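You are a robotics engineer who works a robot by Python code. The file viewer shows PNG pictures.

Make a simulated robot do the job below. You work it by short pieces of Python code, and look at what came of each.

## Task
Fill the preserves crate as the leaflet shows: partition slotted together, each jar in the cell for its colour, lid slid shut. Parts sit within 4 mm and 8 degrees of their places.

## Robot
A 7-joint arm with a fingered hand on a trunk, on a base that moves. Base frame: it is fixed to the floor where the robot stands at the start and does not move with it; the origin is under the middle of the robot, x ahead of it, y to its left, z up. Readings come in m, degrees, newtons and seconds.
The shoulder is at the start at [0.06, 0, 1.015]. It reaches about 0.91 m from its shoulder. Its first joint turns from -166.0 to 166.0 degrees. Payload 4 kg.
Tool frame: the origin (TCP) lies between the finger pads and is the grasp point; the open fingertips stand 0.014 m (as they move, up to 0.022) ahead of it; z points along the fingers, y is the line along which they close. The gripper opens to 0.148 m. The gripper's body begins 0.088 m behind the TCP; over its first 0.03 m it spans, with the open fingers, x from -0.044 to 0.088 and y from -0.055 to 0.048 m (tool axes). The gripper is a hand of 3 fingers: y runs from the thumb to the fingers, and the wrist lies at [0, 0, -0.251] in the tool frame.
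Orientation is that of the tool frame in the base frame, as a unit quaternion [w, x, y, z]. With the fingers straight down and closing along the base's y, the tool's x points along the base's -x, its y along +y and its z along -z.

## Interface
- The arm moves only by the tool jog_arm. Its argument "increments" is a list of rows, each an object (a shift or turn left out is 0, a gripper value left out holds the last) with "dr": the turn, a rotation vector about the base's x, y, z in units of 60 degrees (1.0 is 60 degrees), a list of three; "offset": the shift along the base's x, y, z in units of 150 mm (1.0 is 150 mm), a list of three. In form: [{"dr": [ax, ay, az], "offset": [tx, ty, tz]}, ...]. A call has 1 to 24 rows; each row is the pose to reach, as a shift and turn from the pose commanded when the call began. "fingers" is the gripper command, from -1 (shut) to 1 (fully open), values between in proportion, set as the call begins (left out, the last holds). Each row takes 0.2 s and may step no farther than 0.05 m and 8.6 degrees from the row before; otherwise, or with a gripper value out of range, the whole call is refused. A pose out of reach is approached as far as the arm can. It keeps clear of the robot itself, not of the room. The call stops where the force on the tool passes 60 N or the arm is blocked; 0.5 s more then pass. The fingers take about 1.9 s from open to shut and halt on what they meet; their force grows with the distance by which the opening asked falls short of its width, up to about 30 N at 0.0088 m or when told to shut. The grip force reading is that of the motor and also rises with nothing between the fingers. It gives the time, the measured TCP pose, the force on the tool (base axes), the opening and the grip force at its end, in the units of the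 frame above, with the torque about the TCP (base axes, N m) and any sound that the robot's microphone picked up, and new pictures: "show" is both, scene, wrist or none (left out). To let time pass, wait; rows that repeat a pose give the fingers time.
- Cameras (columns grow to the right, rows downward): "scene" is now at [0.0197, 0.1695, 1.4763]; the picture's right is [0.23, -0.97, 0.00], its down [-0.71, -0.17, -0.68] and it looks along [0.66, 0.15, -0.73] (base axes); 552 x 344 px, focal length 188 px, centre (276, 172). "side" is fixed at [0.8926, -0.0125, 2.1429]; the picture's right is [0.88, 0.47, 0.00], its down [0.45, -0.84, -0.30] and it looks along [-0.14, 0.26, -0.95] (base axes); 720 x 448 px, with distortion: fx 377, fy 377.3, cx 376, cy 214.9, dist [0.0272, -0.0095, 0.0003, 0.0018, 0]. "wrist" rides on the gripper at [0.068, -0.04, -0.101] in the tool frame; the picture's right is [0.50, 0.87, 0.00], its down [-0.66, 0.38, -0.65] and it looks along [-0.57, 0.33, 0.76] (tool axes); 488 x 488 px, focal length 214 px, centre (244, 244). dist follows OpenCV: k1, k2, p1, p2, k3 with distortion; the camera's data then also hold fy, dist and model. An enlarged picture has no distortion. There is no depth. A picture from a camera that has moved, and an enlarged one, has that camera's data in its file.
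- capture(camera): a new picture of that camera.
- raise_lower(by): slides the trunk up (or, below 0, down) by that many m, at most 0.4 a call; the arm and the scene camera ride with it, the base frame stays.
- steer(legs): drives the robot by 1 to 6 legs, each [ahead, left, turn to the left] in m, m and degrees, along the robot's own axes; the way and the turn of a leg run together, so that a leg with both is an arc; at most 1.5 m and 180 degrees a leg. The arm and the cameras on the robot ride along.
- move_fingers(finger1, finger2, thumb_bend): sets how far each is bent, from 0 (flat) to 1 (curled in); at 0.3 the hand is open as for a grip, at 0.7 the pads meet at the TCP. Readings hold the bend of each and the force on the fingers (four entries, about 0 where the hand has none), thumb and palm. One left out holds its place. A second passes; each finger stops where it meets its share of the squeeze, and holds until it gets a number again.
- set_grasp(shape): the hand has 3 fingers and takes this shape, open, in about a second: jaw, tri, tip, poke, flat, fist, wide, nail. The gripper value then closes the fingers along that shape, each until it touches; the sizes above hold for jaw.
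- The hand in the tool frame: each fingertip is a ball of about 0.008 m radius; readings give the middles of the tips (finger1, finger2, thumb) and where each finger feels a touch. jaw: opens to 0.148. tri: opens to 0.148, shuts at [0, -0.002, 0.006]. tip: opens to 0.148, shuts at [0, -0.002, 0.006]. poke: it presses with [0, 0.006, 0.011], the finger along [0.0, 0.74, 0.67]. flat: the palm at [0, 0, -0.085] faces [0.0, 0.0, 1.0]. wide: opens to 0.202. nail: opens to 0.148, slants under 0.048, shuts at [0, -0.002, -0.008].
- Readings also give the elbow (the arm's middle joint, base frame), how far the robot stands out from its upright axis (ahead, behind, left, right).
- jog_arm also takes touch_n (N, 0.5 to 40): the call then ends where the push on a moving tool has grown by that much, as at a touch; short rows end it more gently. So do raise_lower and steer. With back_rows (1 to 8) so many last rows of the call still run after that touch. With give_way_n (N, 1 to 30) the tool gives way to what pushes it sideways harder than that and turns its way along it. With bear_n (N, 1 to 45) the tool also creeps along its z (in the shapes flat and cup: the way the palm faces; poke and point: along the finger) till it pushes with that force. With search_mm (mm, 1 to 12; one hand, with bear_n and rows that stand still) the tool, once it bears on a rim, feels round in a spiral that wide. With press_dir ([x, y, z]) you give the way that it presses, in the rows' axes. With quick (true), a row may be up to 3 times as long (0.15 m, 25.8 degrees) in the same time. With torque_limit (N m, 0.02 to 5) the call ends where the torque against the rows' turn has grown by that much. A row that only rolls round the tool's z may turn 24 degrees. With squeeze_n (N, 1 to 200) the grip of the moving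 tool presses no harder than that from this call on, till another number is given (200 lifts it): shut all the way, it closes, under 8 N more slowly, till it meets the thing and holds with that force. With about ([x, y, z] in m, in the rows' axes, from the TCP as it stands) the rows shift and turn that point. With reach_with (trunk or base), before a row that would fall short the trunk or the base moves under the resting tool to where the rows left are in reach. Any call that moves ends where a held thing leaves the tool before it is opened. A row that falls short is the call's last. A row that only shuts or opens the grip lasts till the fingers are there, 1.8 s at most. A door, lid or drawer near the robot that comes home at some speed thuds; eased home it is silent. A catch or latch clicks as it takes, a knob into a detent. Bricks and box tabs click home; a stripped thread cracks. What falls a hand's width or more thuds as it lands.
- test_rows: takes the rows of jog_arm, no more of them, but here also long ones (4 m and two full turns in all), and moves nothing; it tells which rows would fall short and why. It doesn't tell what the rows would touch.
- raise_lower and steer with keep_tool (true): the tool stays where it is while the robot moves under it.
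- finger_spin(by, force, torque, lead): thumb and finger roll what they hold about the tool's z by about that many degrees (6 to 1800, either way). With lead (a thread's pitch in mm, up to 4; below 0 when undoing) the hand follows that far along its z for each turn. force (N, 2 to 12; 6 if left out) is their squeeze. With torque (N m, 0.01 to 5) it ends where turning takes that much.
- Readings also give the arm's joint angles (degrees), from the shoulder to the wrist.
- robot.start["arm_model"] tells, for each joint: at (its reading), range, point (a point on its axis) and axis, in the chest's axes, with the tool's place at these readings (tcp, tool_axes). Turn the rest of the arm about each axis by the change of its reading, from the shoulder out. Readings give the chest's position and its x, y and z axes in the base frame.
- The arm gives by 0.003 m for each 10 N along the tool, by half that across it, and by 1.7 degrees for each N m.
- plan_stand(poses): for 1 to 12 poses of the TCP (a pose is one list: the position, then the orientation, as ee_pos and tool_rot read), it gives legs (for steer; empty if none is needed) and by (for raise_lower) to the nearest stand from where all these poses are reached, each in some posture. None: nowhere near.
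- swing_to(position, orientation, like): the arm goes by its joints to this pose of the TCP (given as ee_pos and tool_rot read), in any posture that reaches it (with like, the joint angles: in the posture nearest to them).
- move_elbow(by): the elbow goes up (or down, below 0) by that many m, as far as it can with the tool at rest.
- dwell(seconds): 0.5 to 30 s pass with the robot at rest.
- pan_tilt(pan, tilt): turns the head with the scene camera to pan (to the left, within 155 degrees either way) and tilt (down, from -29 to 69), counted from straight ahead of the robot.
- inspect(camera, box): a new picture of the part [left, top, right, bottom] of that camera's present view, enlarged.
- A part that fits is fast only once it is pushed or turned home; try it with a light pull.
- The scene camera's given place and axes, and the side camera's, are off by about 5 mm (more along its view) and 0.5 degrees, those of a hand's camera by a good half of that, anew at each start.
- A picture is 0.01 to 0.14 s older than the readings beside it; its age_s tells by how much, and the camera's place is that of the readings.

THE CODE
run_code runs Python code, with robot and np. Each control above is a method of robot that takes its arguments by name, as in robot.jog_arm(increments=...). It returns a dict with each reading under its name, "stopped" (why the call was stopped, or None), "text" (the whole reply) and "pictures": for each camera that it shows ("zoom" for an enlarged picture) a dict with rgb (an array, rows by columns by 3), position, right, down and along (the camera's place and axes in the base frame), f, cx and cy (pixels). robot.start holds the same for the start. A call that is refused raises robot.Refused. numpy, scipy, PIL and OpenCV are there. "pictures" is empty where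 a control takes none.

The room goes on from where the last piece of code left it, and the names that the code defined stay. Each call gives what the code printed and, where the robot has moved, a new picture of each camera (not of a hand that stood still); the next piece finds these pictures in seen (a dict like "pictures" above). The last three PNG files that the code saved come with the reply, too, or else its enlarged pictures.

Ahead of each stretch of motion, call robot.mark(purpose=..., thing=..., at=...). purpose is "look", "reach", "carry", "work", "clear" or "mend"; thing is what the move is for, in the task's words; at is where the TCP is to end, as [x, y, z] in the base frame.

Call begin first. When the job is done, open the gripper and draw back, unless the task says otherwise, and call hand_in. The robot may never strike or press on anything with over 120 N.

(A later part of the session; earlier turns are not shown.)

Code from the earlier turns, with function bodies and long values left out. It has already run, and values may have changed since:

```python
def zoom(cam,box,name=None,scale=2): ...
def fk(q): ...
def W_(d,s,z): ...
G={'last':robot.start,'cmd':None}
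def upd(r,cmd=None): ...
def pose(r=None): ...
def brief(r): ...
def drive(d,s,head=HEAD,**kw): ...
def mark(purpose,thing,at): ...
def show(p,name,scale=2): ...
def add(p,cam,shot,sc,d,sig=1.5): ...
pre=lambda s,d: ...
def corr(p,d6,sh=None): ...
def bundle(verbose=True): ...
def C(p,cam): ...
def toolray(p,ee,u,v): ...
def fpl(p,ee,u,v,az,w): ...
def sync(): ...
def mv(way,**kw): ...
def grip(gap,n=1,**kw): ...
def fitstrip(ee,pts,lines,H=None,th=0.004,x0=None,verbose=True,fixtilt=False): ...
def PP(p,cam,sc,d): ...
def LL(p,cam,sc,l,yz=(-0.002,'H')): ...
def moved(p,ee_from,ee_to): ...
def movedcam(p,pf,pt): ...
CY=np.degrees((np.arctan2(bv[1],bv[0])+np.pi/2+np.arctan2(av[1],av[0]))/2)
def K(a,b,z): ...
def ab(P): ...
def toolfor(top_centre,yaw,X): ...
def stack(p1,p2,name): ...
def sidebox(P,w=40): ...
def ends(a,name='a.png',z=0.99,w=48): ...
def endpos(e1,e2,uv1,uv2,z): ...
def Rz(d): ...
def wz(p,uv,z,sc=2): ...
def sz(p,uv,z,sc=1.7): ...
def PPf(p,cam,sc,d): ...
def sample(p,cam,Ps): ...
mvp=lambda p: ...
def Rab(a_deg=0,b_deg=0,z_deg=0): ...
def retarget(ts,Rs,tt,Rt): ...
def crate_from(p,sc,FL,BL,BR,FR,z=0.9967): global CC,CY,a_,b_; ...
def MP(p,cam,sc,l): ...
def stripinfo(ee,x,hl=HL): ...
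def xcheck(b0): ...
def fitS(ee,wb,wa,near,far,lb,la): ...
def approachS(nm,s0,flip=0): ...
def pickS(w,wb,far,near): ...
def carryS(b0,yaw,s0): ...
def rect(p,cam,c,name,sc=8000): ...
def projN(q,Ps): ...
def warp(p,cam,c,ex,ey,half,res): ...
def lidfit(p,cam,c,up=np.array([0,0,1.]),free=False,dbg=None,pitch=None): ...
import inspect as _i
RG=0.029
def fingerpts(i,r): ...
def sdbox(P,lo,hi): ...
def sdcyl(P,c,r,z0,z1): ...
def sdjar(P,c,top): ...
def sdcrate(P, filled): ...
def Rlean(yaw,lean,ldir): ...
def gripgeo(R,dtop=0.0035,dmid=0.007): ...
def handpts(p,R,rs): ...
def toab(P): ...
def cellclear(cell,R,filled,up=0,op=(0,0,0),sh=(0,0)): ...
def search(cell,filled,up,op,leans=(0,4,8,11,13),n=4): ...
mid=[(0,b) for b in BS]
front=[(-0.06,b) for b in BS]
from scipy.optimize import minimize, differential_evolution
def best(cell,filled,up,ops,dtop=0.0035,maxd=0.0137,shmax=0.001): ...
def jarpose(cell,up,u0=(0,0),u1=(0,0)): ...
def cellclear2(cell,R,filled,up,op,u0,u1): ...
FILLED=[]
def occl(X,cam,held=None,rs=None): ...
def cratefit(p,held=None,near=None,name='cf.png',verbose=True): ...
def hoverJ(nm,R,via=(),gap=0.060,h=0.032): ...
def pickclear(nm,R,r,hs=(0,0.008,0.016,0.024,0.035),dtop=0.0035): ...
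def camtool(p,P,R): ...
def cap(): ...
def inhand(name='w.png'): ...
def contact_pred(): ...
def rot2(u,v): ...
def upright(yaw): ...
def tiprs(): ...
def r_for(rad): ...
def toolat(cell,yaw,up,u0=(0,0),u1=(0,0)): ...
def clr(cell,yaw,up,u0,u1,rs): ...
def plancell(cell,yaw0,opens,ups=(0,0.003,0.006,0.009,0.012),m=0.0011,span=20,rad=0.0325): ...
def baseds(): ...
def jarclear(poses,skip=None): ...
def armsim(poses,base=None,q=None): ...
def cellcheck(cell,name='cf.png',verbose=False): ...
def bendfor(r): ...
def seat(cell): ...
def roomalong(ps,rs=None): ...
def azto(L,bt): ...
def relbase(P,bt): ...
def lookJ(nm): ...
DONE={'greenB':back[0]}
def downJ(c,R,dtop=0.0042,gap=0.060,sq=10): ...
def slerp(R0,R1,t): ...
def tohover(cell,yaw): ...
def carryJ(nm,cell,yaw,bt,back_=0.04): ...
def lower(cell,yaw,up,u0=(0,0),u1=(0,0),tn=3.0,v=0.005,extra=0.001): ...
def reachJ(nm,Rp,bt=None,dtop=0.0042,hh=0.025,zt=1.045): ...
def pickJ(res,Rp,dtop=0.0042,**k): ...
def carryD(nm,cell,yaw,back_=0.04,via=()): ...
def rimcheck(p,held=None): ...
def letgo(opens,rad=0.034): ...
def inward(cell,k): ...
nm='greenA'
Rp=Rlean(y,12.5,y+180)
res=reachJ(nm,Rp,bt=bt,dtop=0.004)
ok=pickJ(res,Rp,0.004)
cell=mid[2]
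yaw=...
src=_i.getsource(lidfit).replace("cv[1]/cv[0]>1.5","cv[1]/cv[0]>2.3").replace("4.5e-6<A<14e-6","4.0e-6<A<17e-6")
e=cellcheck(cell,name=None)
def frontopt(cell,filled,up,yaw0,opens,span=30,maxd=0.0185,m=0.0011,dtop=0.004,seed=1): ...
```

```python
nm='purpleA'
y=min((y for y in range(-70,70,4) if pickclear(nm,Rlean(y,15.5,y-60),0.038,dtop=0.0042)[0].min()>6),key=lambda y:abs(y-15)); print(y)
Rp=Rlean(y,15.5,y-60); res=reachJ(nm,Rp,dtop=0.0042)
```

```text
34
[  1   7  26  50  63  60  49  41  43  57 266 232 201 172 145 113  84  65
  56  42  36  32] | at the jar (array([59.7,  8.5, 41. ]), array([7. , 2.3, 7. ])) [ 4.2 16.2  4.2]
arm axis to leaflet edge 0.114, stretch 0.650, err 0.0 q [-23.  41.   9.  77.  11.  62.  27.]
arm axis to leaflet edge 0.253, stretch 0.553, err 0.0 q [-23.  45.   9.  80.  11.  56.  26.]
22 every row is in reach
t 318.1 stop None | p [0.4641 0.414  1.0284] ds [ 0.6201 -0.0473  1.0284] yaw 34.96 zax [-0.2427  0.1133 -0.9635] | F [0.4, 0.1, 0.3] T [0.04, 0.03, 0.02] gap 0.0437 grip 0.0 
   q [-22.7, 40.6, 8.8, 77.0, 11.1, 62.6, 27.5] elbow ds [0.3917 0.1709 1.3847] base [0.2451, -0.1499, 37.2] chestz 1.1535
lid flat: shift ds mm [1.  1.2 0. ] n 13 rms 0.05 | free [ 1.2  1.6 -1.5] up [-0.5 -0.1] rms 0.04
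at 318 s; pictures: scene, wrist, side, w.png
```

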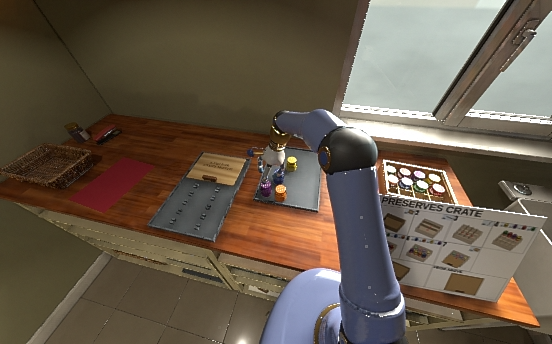

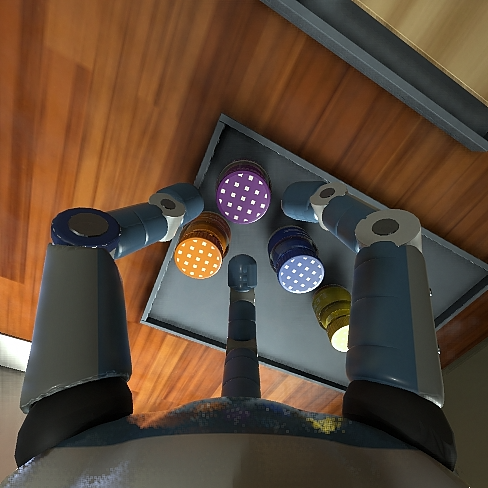

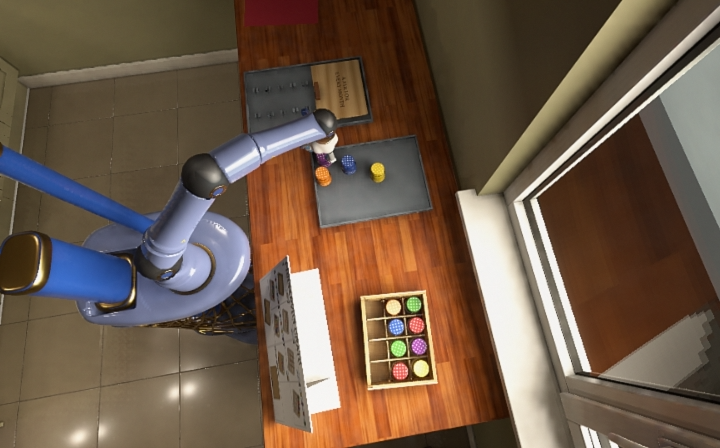

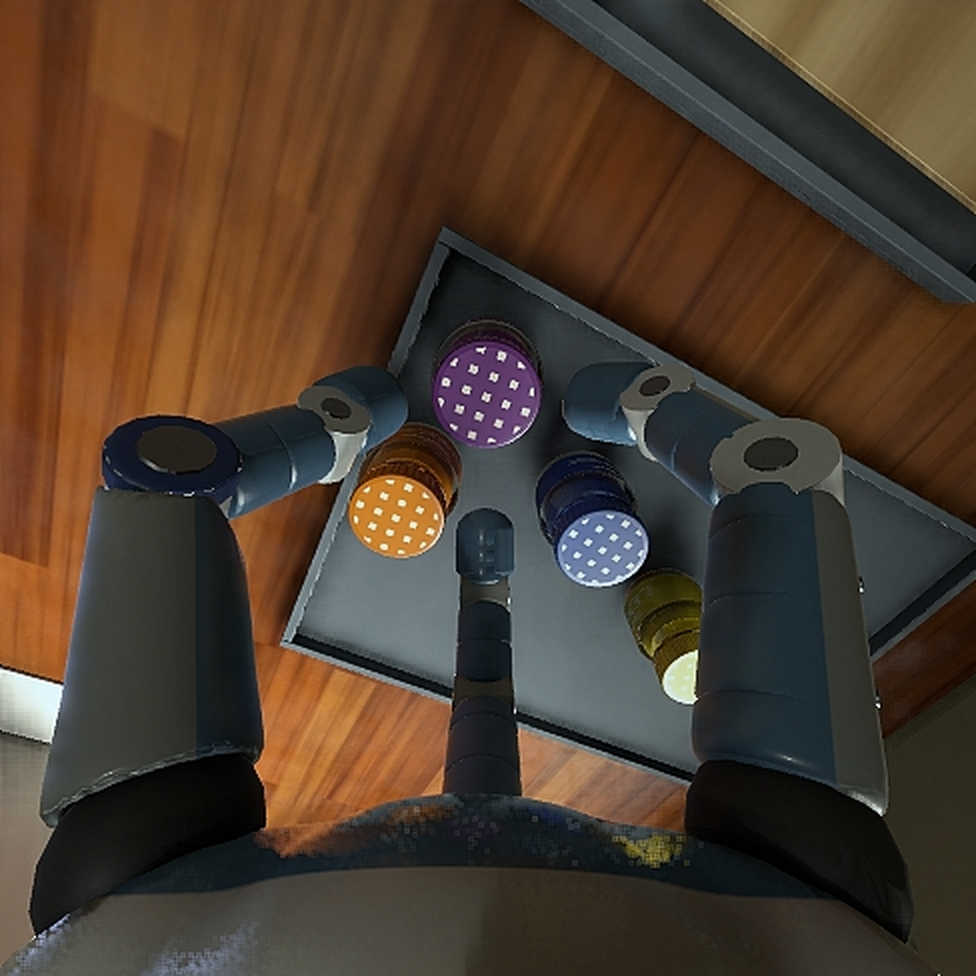

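```python
src=_i.getsource(plancell).replace("rs=np.where(opens,r_for(rad),tiprs())","rad=np.broadcast_to(rad,3); rs=np.where(opens,[r_for(rad[i])[i] for i in range(3)],tiprs())"); exec(src)
ok=pickJ(res,Rp,0.0042); cell=front[0]
if ok:
    PL=plancell(cell,CY-45,(True,True,False),ups=(0.004,0.006,0.008),span=10,rad=(0.0295,0.033,0.03)); yaw=PL[6][0]
    e=carryD(nm,cell,yaw,back_=0.0,via=[W_(0.715,0.25,1.10)])
    if e is not None: P,R=pose(); rimcheck(G['pw'],P+R@G['jc'])
```

```text
t 321.6 stop None | p [0.4601 0.4146 0.9721] ds [ 0.6173 -0.0502  0.9721] yaw 35.03 zax [-0.24    0.1228 -0.963 ] | F [0.2, -0.5, -0.7] T [0.04, -0.01, -0.05] gap 0.0602 grip 0.1 
   q [-23.0, 44.8, 8.9, 80.3, 11.2, 54.8, 26.0] elbow ds [0.4039 0.1626 1.3678] base [0.2451, -0.1499, 37.2] chestz 1.1535
lid in tool [ 1.7 -2.1 -3.5] moved [-0.1 -1.  -1.7] turned 0.1 | tilt (a,b) [-0.2  0.2] n 13 rms 0.04 ds [ 0.6157 -0.0511  0.9761]
   tip depth [ 5.2 20.3  5.4] radius [39.5 36.9 36.4] ff [0.1, 0.0, 0.1, 0.0, 0.0, 0.0] F [0.2, -0.5, -0.7]
   at contact: r [28.4 30.2 30. ] depth [ 6.  17.9  5.8]
t 323.7 stop None | p [0.4599 0.4147 0.9716] ds [ 0.6172 -0.0504  0.9716] yaw 35.03 zax [-0.24    0.1228 -0.963 ] | F [-1.3, -0.5, 0.8] T [0.01, 0.02, -0.01] gap 0.0405 grip 9.9 
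   q [-23.0, 44.9, 8.9, 80.3, 11.2, 54.7, 25.9] elbow ds [0.4059 0.162  1.367 ] base [0.2451, -0.1499, 37.2] chestz 1.1535
   tips [[0.0238, 0.0142, 0.006], [-0.0223, 0.0133, 0.0061], [0.0002, -0.0288, 0.0059]] ff [8.4, 7.8, 0.0, 0.0, 8.4, 0.0]
lid in tool [ 2.4 -2.5 -4.1] moved [ 0.7 -0.4 -0.6] turned 0.7 | tilt (a,b) [-0.5 -0.4] n 13 rms 0.05 ds [ 0.6154 -0.0518  0.9764]
   tip depth [ 6.8 17.9  6.5] radius [28.1 25.3 27.5] ff [8.4, 7.8, 0.0, 0.0, 8.4, 0.0] F [-1.3, -0.5, 0.8]
up 4 yaw -16.3 u0 [-0.1 -1.1] u1 [-0.  1.] clear [-1.5 -1.3 -1.5]
up 6 yaw -15.4 u0 [-0.1 -1. ] u1 [0.1 1. ] clear [-0.7  0.7 -0.7]
up 8 yaw -14.4 u0 [ 0.  -0.9] u1 [0.2 1.1] clear [0.2 2.6 0.1]
[ 14.  14.  14.  26.  44.  47.  49.  64.  94. 129. 154. 183. 217. 254.
 292. 329. 362. 392. 418. 422. 416. 413. 411. 410. 409.]
arm axis to leaflet edge 0.161, stretch 0.626, err 0.0 q [25. 48. -7. 65. 22. 71. 15.]
jar to crate [99. 99. 99. 99. 99. 99. 99. 99. 99. 99. 99. 99. 99. 99. 99. 46. 38. 37.
 37. 27. 10.  5.  4.  3.  3.]
25 every row is in reach
t 329.5 stop None | p [0.8584 0.0436 1.0263] ds [0.7085 0.4864 1.0263] yaw -14.36 zax [-0.0695  0.2708 -0.9601] | F [-0.5, -0.1, -1.1] T [-0.02, -0.01, -0.02] gap 0.0413 grip 9.5 
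   q [24.8, 47.8, -6.5, 64.3, 22.1, 71.4, 15.5] elbow ds [0.4126 0.3884 1.3531] base [0.2451, -0.1499, 37.2] chestz 1.1535
lid in tool [ 2.6 -1.9 -4.5] moved [ 0.2  0.6 -0.4] turned 0.7 | tilt (a,b) [ 0.4 -0.6] n 13 rms 0.04 ds [0.7089 0.4846 1.0315]
   tip depth [ 6.5 19.1  5.8] radius [28.1 24.2 27.1] ff [8.8, 9.5, 0.0, 0.0, 8.2, 0.0] F [-0.5, -0.1, -1.1]
  crate seen at the cell: shift mm [-1.6  0.4] turn 0.07 dz -0.2 n 5
  jar bottom off cell centre (a,b) mm [4.5 2.3] height over partition 9.2
   back 0.0977 at -0.04 off -2.8 mm str 17 n 24
   back 0.0977 at 0.02 off -2.7 mm str 13 n 13
   left -0.1177 at -0.02 off 0.8 mm str 18 n 20
   left -0.1177 at 0.04 off 0.9 mm str 22 n 30
   right 0.1278 at -0.04 off -0.3 mm str 9 n 7
at 330 s; pictures: scene, wrist, side, w.png, cf.png
```

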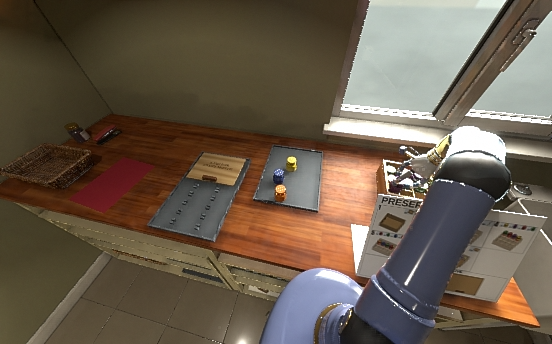

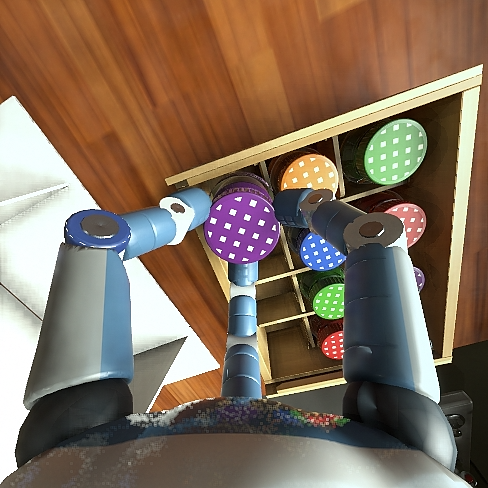

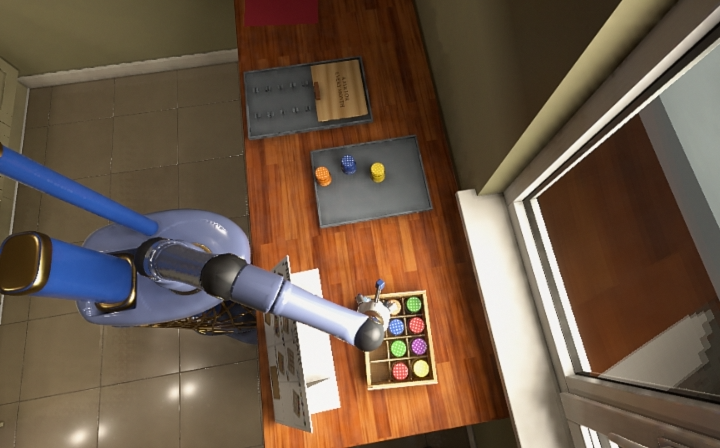

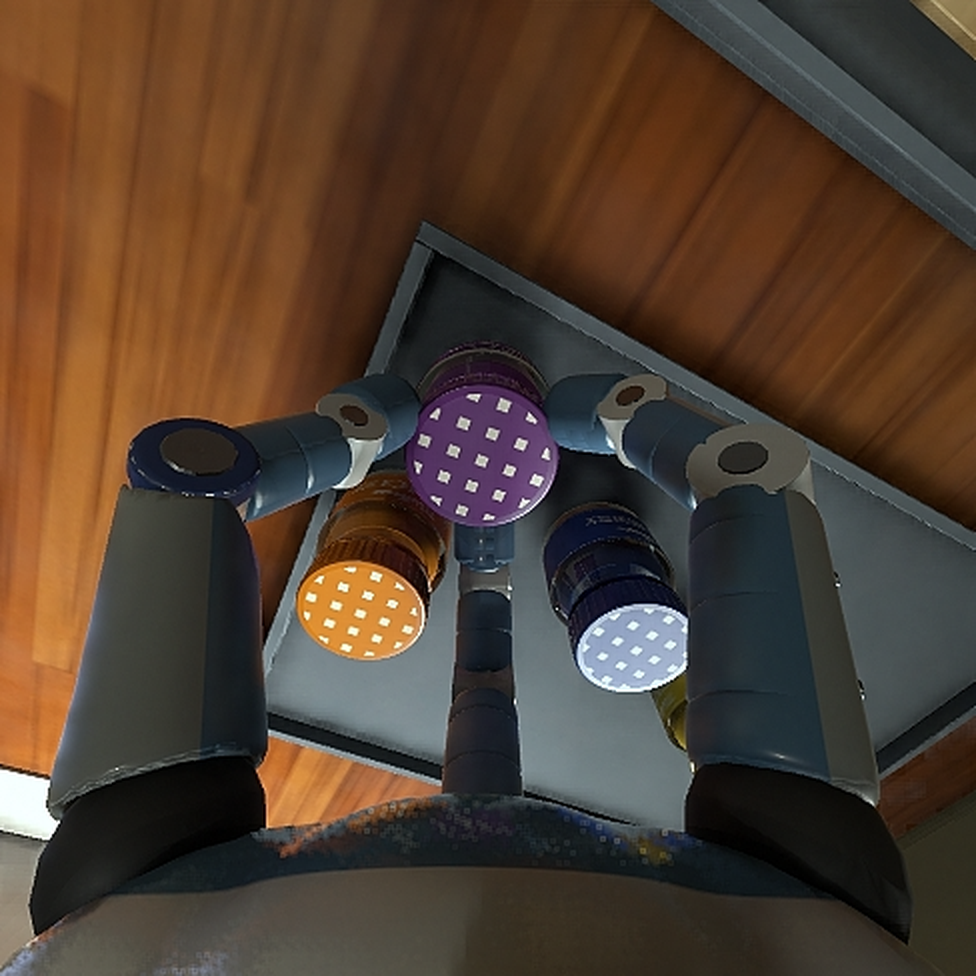

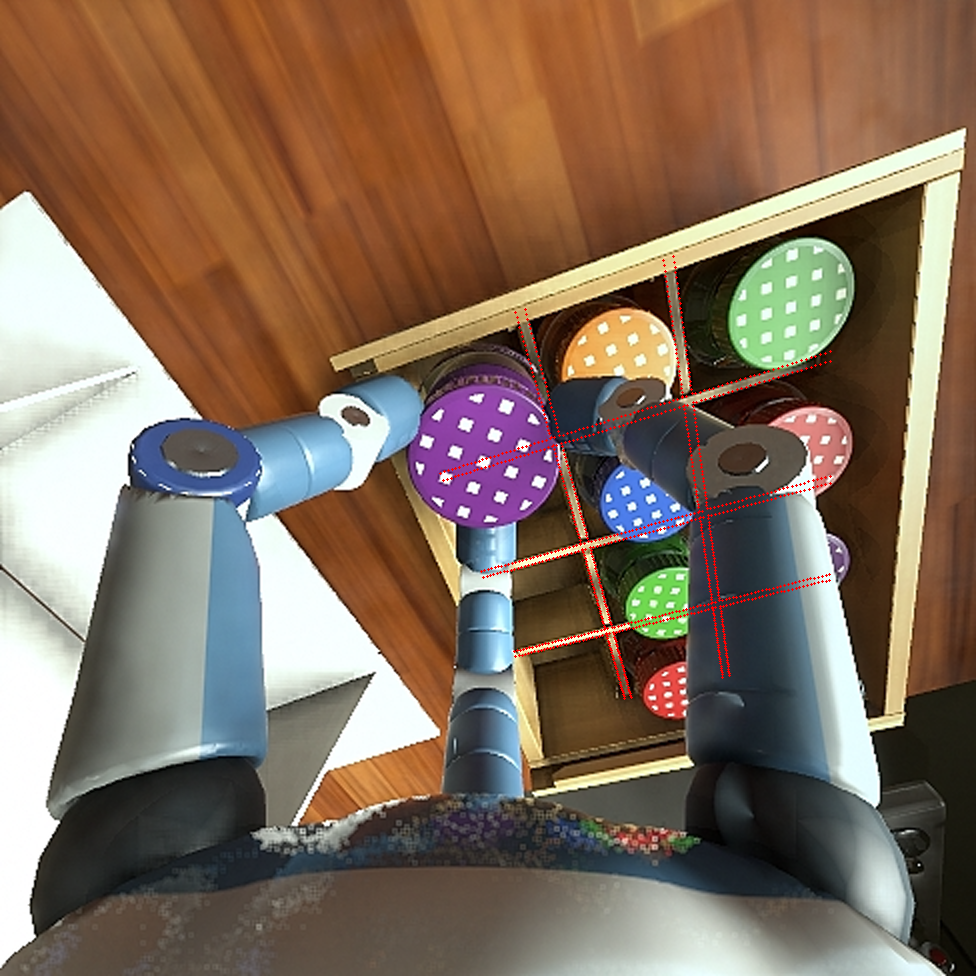

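```python
h=lower(cell,-14.7,0.007,(0,-0.001),(0.0002,0.001),extra=0.0005)
if h<0.011:
    P,R=pose(); mark('clear',nm[:-1]+' jar',P+[0,0,0.06]); r=letgo((1,1,0),(0.0305,0.034,0.03)); f=seat(cell)
```

```text
room on the way [10.7, 6.4, 2.8, 0.6, 0.2, -0.1, -0.2, -0.6]
t 332.7 stop None | p [0.856  0.0414 0.9823] ds [0.7053 0.4867 0.9823] yaw -13.48 zax [-0.1088  0.3235 -0.94  ] | F [1.3, -1.9, -2.5] T [-0.08, -0.04, 0.04] gap 0.041 grip 9.9 
   q [27.4, 51.7, -4.5, 65.4, 24.7, 69.0, 11.8] elbow ds [0.4157 0.4066 1.3339] base [0.2451, -0.1499, 37.2] chestz 1.1535
lid in tool [ 2.6 -1.7 -4.1] moved [0.1 0.2 0.4] turned 0.8 | tilt (a,b) [0.9 2.7] n 13 rms 0.04 ds [0.7059 0.4853 0.9872]
   tip depth [ 6.  18.6  5.4] radius [28.2 24.8 27.3] ff [8.9, 10.7, 0.1, 0.0, 7.8, 0.1] F [1.3, -1.9, -2.5]
  jar over the floor 6.6 mm
{'finger1': 0.582, 'finger2': 0.554} | t 333.9 F [0.5, 0.2, -0.3] bend [0.59, 0.55, 0.58] ff [0.0, 0.2, 0.0, 0.0, 0.1, 0.0] r [28.3 36.6 27.9] []
seated: off [-1.5  3. ] z -0.6 tilt [-0.  -0.2] n 13
at 334 s; pictures: scene, wrist, side, w.png
```

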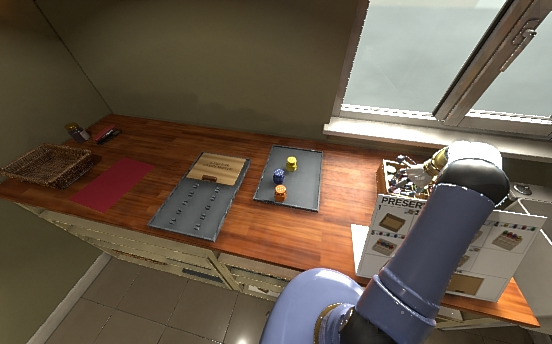

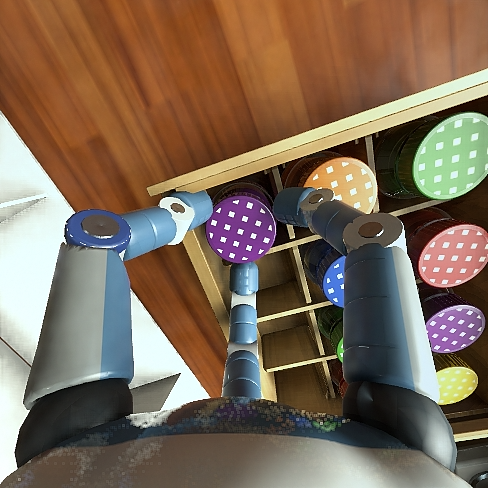

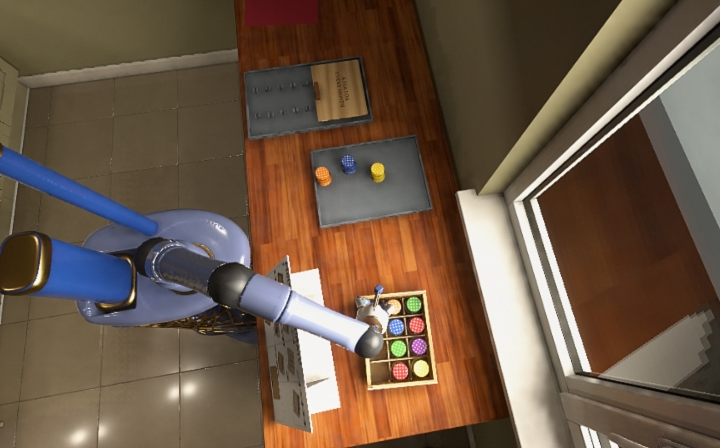

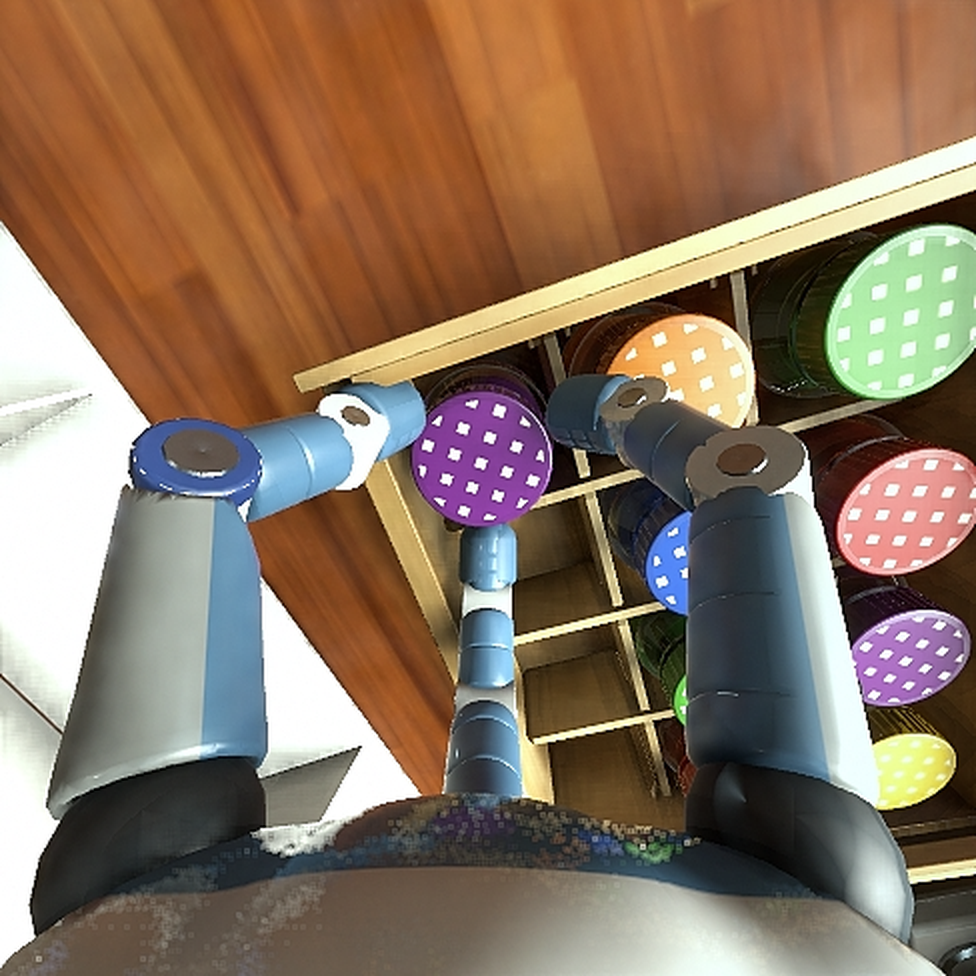

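```python
FILLED.append(cell); DONE[nm]=cell
nm='blueA'
y=min((y for y in range(-70,70,4) if pickclear(nm,Rlean(y,15.5,y+180),0.038,dtop=0.004)[0].min()>8),key=lambda y:abs(y+22)); print(y)
Rp=Rlean(y,15.5,y+180); res=reachJ(nm,Rp,dtop=0.004)
```

```text
-22
[  0   7  24  44  41  36 308 271 235 198 163 131 104  74  52  41  34  32] | at the jar (array([41.9, 39.1, 60.8]), array([7.2, 7.2, 2.4])) [ 4.  4. 16.]
arm axis to leaflet edge 0.134, stretch 0.617, err 0.0 q [-43.  52. -15.  56.  -4.  73.  93.]
arm axis to leaflet edge 0.275, stretch 0.608, err 0.0 q [-42.  55. -15.  60.  -3.  66.  94.]
18 every row is in reach
t 338.6 stop None | p [0.5393 0.4373 1.025 ] ds [ 0.694  -0.0201  1.025 ] yaw -21.51 zax [ 0.2483 -0.1044 -0.963 ] | F [0.2, -0.4, -0.7] T [-0.03, -0.02, 0.0] gap 0.0354 grip 0.0 
   q [-42.4, 52.6, -15.1, 56.1, -3.7, 73.0, 92.9] elbow ds [0.3836 0.0853 1.3302] base [0.2451, -0.1499, 37.2] chestz 1.1535
lid flat: shift ds mm [-0.5 -0.3  0. ] n 13 rms 0.05 | free [-1.   1.5 -2.6] up [ 0.2 -0.4] rms 0.04
at 339 s; pictures: scene, wrist, side, w.png
```

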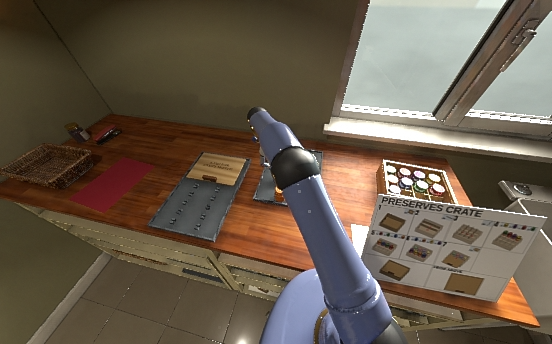

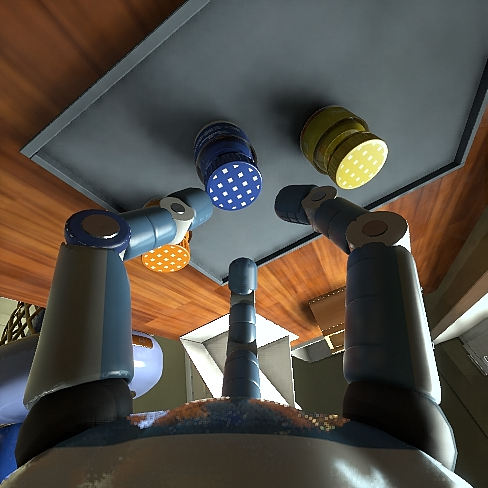

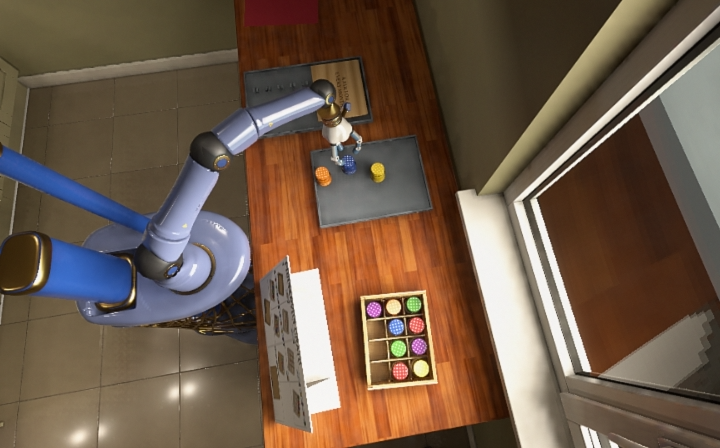

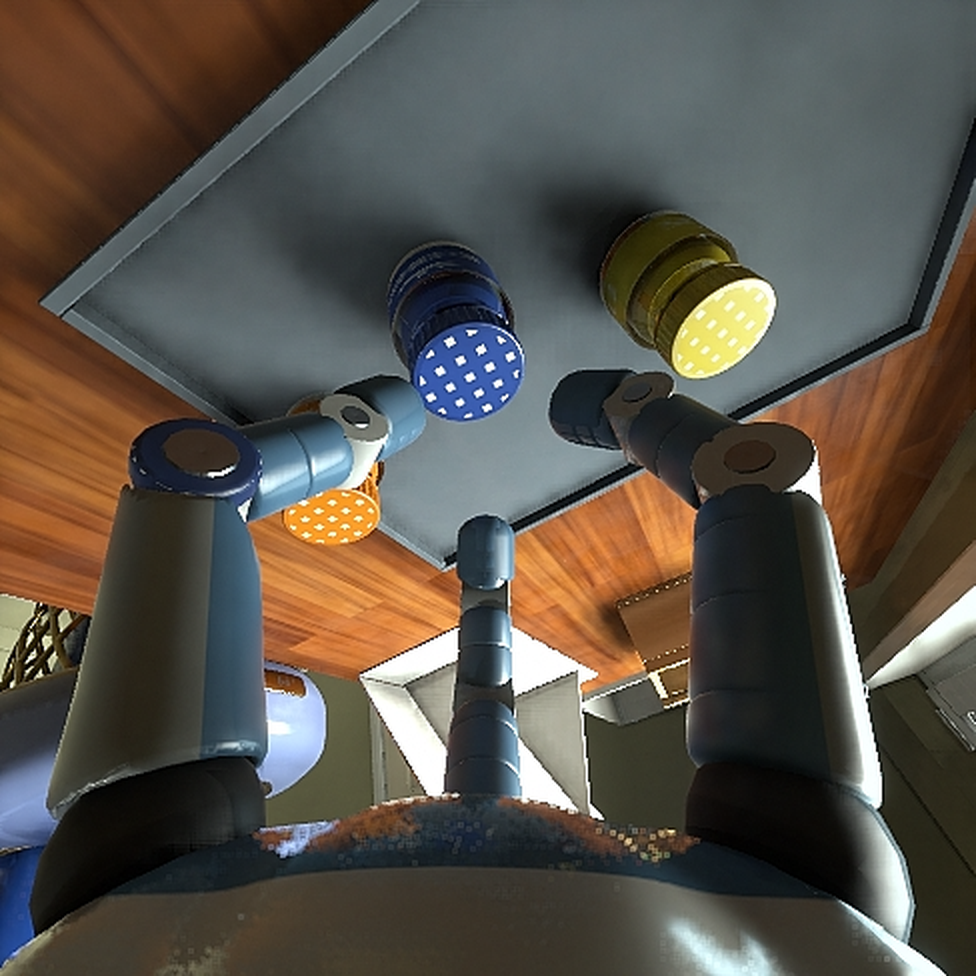

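```python
ok=pickJ(res,Rp,0.0038); cell=front[3]
if ok:
    PL=plancell(cell,CY-75,(True,False,True),ups=(0.004,0.006,0.008),span=10,rad=(0.0295,0.03,0.033)); yaw=PL[6][0]
    armsim([toolat(cell,*PL[6])],q=[25,55,-10,55,0,70,40])
    e=carryD(nm,cell,yaw,back_=0.0,via=[W_(0.72,0.30,1.10)])
    if e is not None: P,R=pose(); rimcheck(G['pw'],P+R@G['jc'])
```

```text
t 341.5 stop None | p [0.5397 0.4333 0.9758] ds [ 0.6919 -0.0167  0.9758] yaw -22.10 zax [ 0.2451 -0.1051 -0.9638] | F [0.2, 0.0, 0.8] T [0.03, 0.0, 0.0] gap 0.0596 grip 0.1 
   q [-42.5, 55.3, -15.1, 60.3, -3.4, 66.4, 94.3] elbow ds [0.3897 0.078  1.3142] base [0.2451, -0.1499, 37.2] chestz 1.1535
lid in tool [0.9 3.3 0.2] moved [0.9 1.2 1.6] turned 0.2 | tilt (a,b) [ 0.1 -0.2] n 13 rms 0.05 ds [ 0.6943 -0.0144  0.9765]
   tip depth [ 1.7  1.8 17. ] radius [36.4 37.8 38.9] ff [0.1, 0.0, 0.0, 0.1, 0.0, 0.0] F [0.2, 0.0, 0.8]
   at contact: r [30.9 29.2 28.4] depth [ 2.4  2.6 14. ]
NOT CLOSED
at 341 s; pictures: scene, wrist, side, w.png
```

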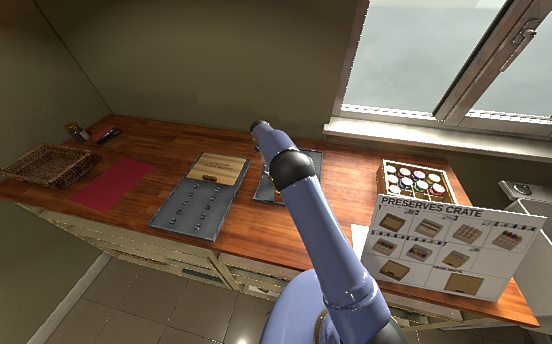

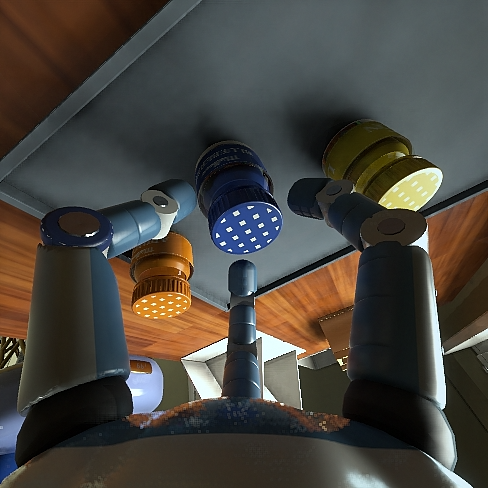

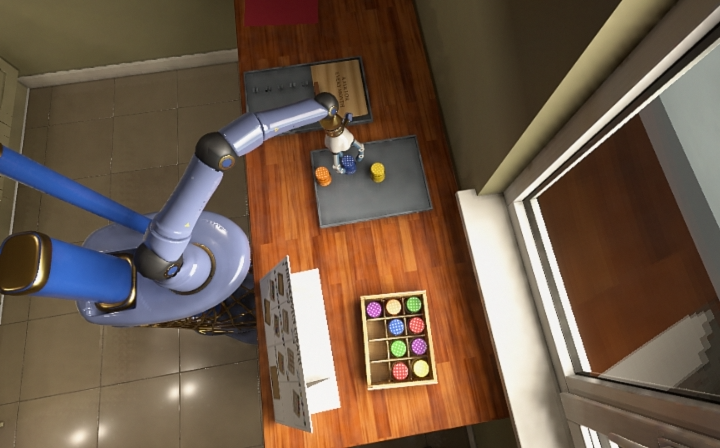

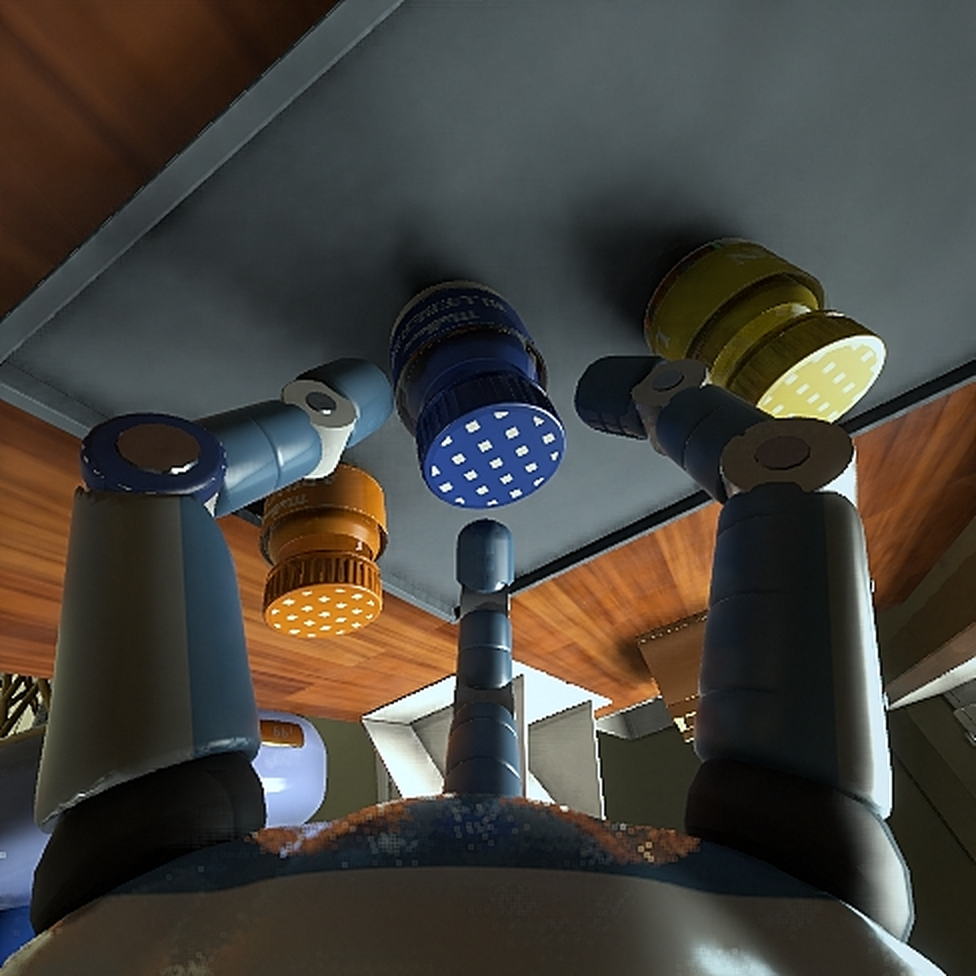

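```python
def sinkclose(dz,sq=10):
    r=robot.jog_arm(increments=[{'offset':[0,0,-dz/0.15]}]*4,fingers=-1,squeeze_n=sq); upd(r); brief(r); return inhand()
p,fh=sinkclose(0.0018)
tips=np.array(G['last']['fingertips']); dep=-((tips-G['jc'])@G['ju'])
if dep.min()>0.003 and G['last']['grip_force']>7:
    PL=plancell(cell,CY-75,(True,False,True),ups=(0.004,0.006,0.008),span=10,rad=(0.0295,0.03,0.033)); yaw=PL[6][0]
    armsim([toolat(cell,*PL[6])],q=[25,55,-10,55,0,70,40])
    e=carryD(nm,cell,yaw,back_=0.0,via=[W_(0.72,0.30,1.10)])
    if e is not None: P,R=pose(); rimcheck(G['pw'],P+R@G['jc'])
```

```text
t 342.8 stop None | p [0.5409 0.4344 0.9738] ds [ 0.6935 -0.0168  0.9738] yaw -22.11 zax [ 0.2467 -0.104  -0.9635] | F [0.9, 0.4, -0.2] T [0.0, 0.07, -0.01] gap 0.0423 grip 10.2 
   q [-42.4, 55.4, -15.1, 60.4, -3.4, 66.2, 94.3] elbow ds [0.3926 0.0763 1.3169] base [0.2451, -0.1499, 37.2] chestz 1.1535
lid in tool [ 0.   3.7 -1.2] moved [-0.9  0.5 -1.4] turned 0.1 | tilt (a,b) [-0.1 -0.2] n 13 rms 0.05 ds [ 0.6952 -0.0141  0.976 ]
   tip depth [ 5.3  3.6 14. ] radius [27.2 25.8 27.9] ff [5.0, 4.9, 0.0, 0.0, 4.1, 0.0] F [0.9, 0.4, -0.2]
up 4 yaw -36.0 u0 [0.1 0.9] u1 [-0.  -1.1] clear [-0.3 -0.3  0.2]
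up 6 yaw -36.2 u0 [0. 1.] u1 [-0.1 -1.1] clear [0.5 0.6 0.6]
up 8 yaw -36.6 u0 [-0.   0.9] u1 [-0.  -1.1] clear [1.3 1.3 1.6]
arm axis to leaflet edge 0.130, stretch 0.599, err 0.0 q [ 24.  53. -14.  64.  -3.  51.  44.]
[ 43.  43.  43.  51.  63.  65.  76.  97. 126. 160. 196. 234. 273. 313.
 353. 394. 434. 473. 508. 539. 566. 580. 583. 584. 585. 586. 587.]
arm axis to leaflet edge 0.156, stretch 0.633, err 0.0 q [ 23.  52. -20.  57.   7.  61.  37.]
jar to crate [99. 99. 99. 99. 99. 99. 99. 99. 99. 99. 99. 99. 99. 56. 38. 38. 43. 52.
 52. 52. 46. 28. 10.  6.  4.  3.  3.]
27 every row is in reach
t 349.1 stop None | p [ 0.9528 -0.1037  1.0291] ds [0.6941 0.6607 1.0291] yaw -36.45 zax [ 0.2176 -0.1541 -0.9638] | F [0.7, -0.3, -2.1] T [0.05, 0.03, -0.01] gap 0.0416 grip 9.9 
   q [23.0, 52.4, -20.0, 57.0, 7.1, 60.3, 36.8] elbow ds [0.4254 0.3982 1.3314] base [0.2451, -0.1499, 37.2] chestz 1.1535
lid in tool [ 0.8  2.5 -1.8] moved [ 0.8 -1.3 -0.6] turned 2.4 | tilt (a,b) [-0.8 -2.4] n 13 rms 0.05 ds [0.6955 0.6623 1.0315]
   tip depth [ 3.8  4.3 13.1] radius [27.5 26.3 27.1] ff [9.3, 8.7, 0.0, 0.0, 6.5, 0.0] F [0.7, -0.3, -2.1]
  crate seen at the cell: shift mm [0.2 1.4] turn -0.07 dz -0.6 n 6
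  jar bottom off cell centre (a,b) mm [4.1 1.7] height over partition 9.7
   right 0.1278 at 0.04 off 1.4 mm str 12 n 30
at 349 s; pictures: scene, wrist, side, w.png, cf.png
```

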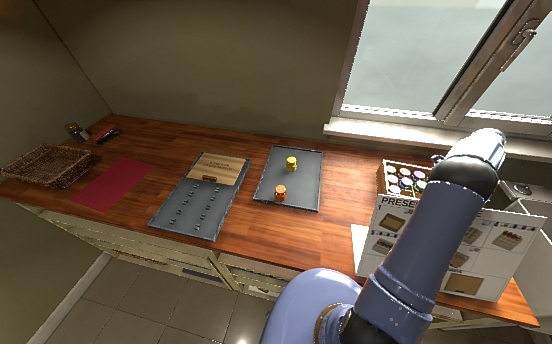

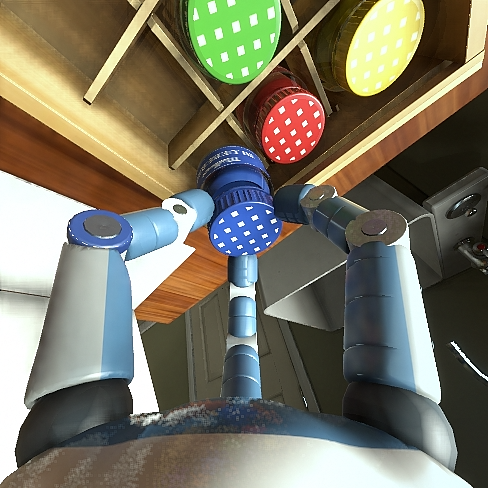

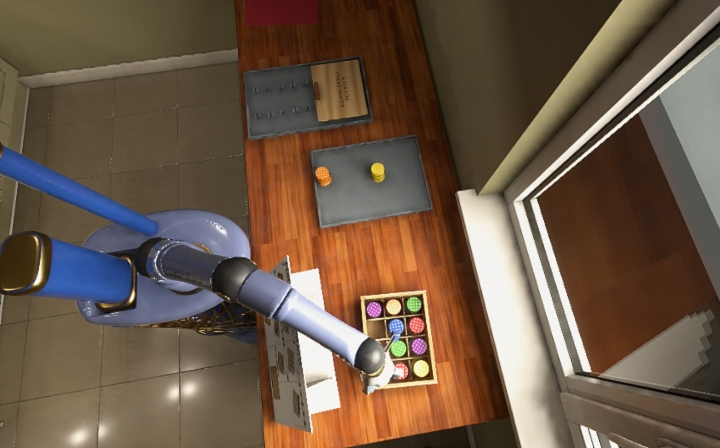

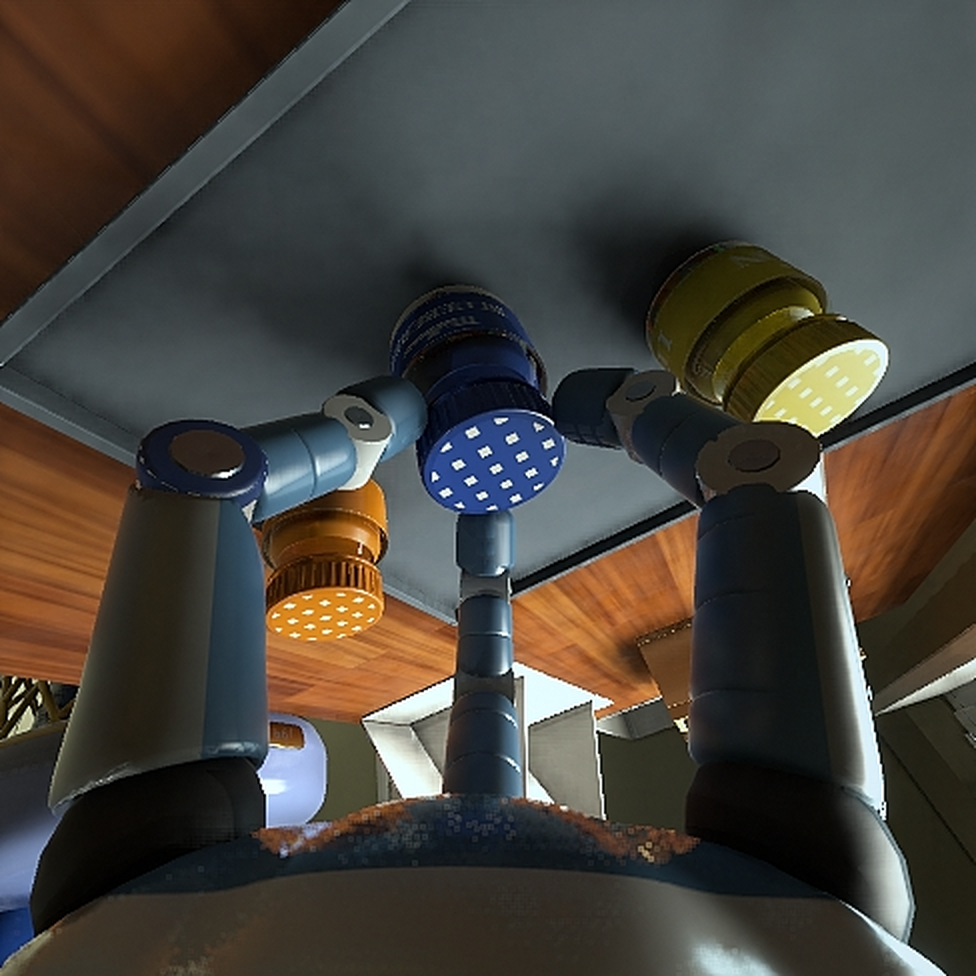

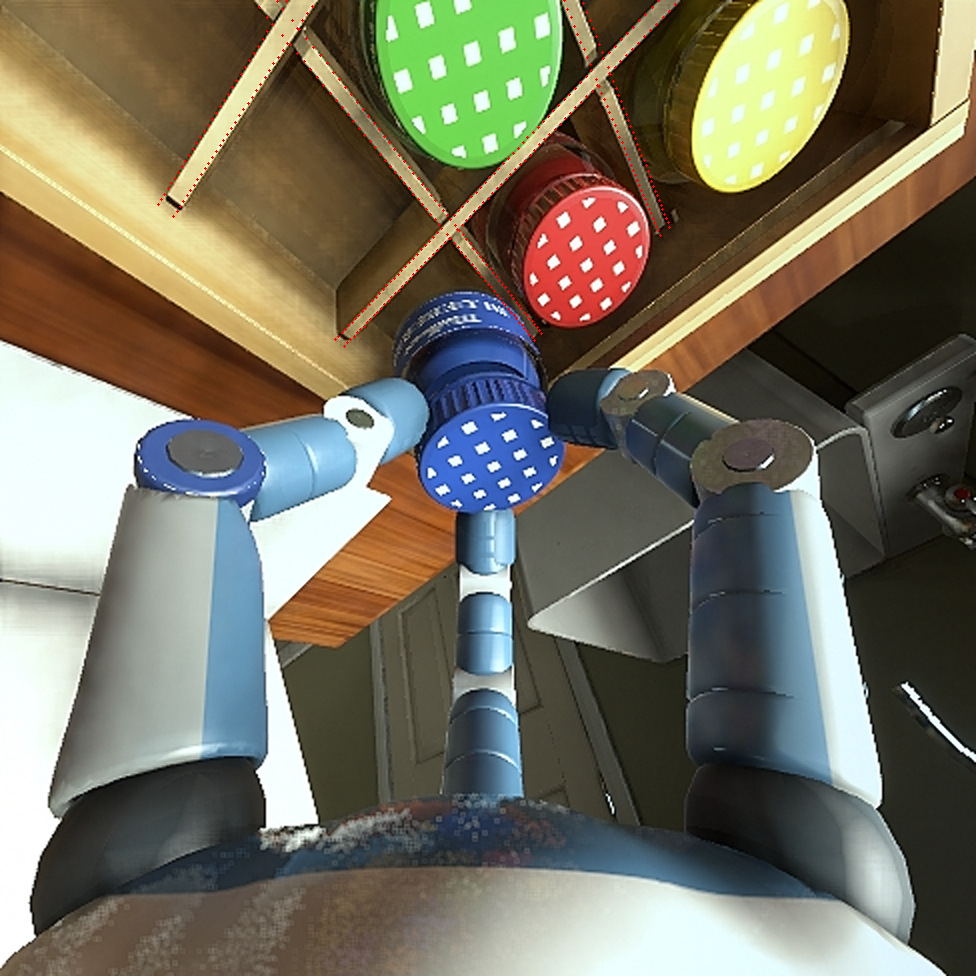

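```python
GR1=zoom('wrist',[300,20,488,208],'gr1.png',2)
PL=plancell(cell,CY-72,(True,False,True),ups=(0.005,0.007),span=8,rad=(0.0295,0.03,0.033))
h=lower(cell,*PL[7],extra=0.001)
if h<0.011:
    P,R=pose(); mark('clear',nm[:-1]+' jar',P+[0,0,0.06]); r=letgo((1,0,1),(0.0305,0.03,0.034)); f=seat(cell)
    GR2=zoom('wrist',[280,20,488,228],'gr2.png',2)
```

```text
up 5 yaw -38.9 u0 [0.  1.1] u1 [ 0.3 -1.1] clear [-0.4 -0.4  3.1]
up 7 yaw -39.6 u0 [0.  1.1] u1 [ 0.4 -1. ] clear [0.5 0.5 4.4]
room on the way [12.7, 8.4, 4.8, 2.5, 1.7, 1.1, 0.7, 0.0]
t 351.9 stop None | p [ 0.9461 -0.1019  0.9828] ds [0.6899 0.6553 0.9828] yaw -39.19 zax [ 0.1977 -0.1957 -0.9605] | F [0.3, 0.8, -2.1] T [0.02, 0.01, -0.03] gap 0.0408 grip 9.5 
   q [20.9, 55.8, -21.6, 59.7, 6.5, 56.0, 41.6] elbow ds [0.4386 0.3919 1.3158] base [0.2451, -0.1499, 37.2] chestz 1.1535
lid in tool [ 0.7  2.5 -1.7] moved [-0.1  0.1  0.1] turned 0.2 | tilt (a,b) [ 0.7 -3.4] n 13 rms 0.04 ds [0.6911 0.657  0.9851]
   tip depth [ 5.5  4.2 13.1] radius [27.5 26.2 27.2] ff [8.8, 8.9, 0.0, 0.1, 6.4, 0.0] F [0.3, 0.8, -2.1]
  jar over the floor 4.8 mm
{'finger1': 0.576, 'thumb_bend': 0.563} | t 353.2 F [0.6, -0.8, 1.4] bend [0.58, 0.6, 0.56] ff [1.9, 0.6, 0.0, 0.0, 0.0, 0.0] r [30.3 27.  33. ] []
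seated: off [-0.6 -2.2] z 0.7 tilt [ 1.  -2.5] n 13
at 353 s; pictures: scene, wrist, side, gr1.png, w.png, gr2.png
```

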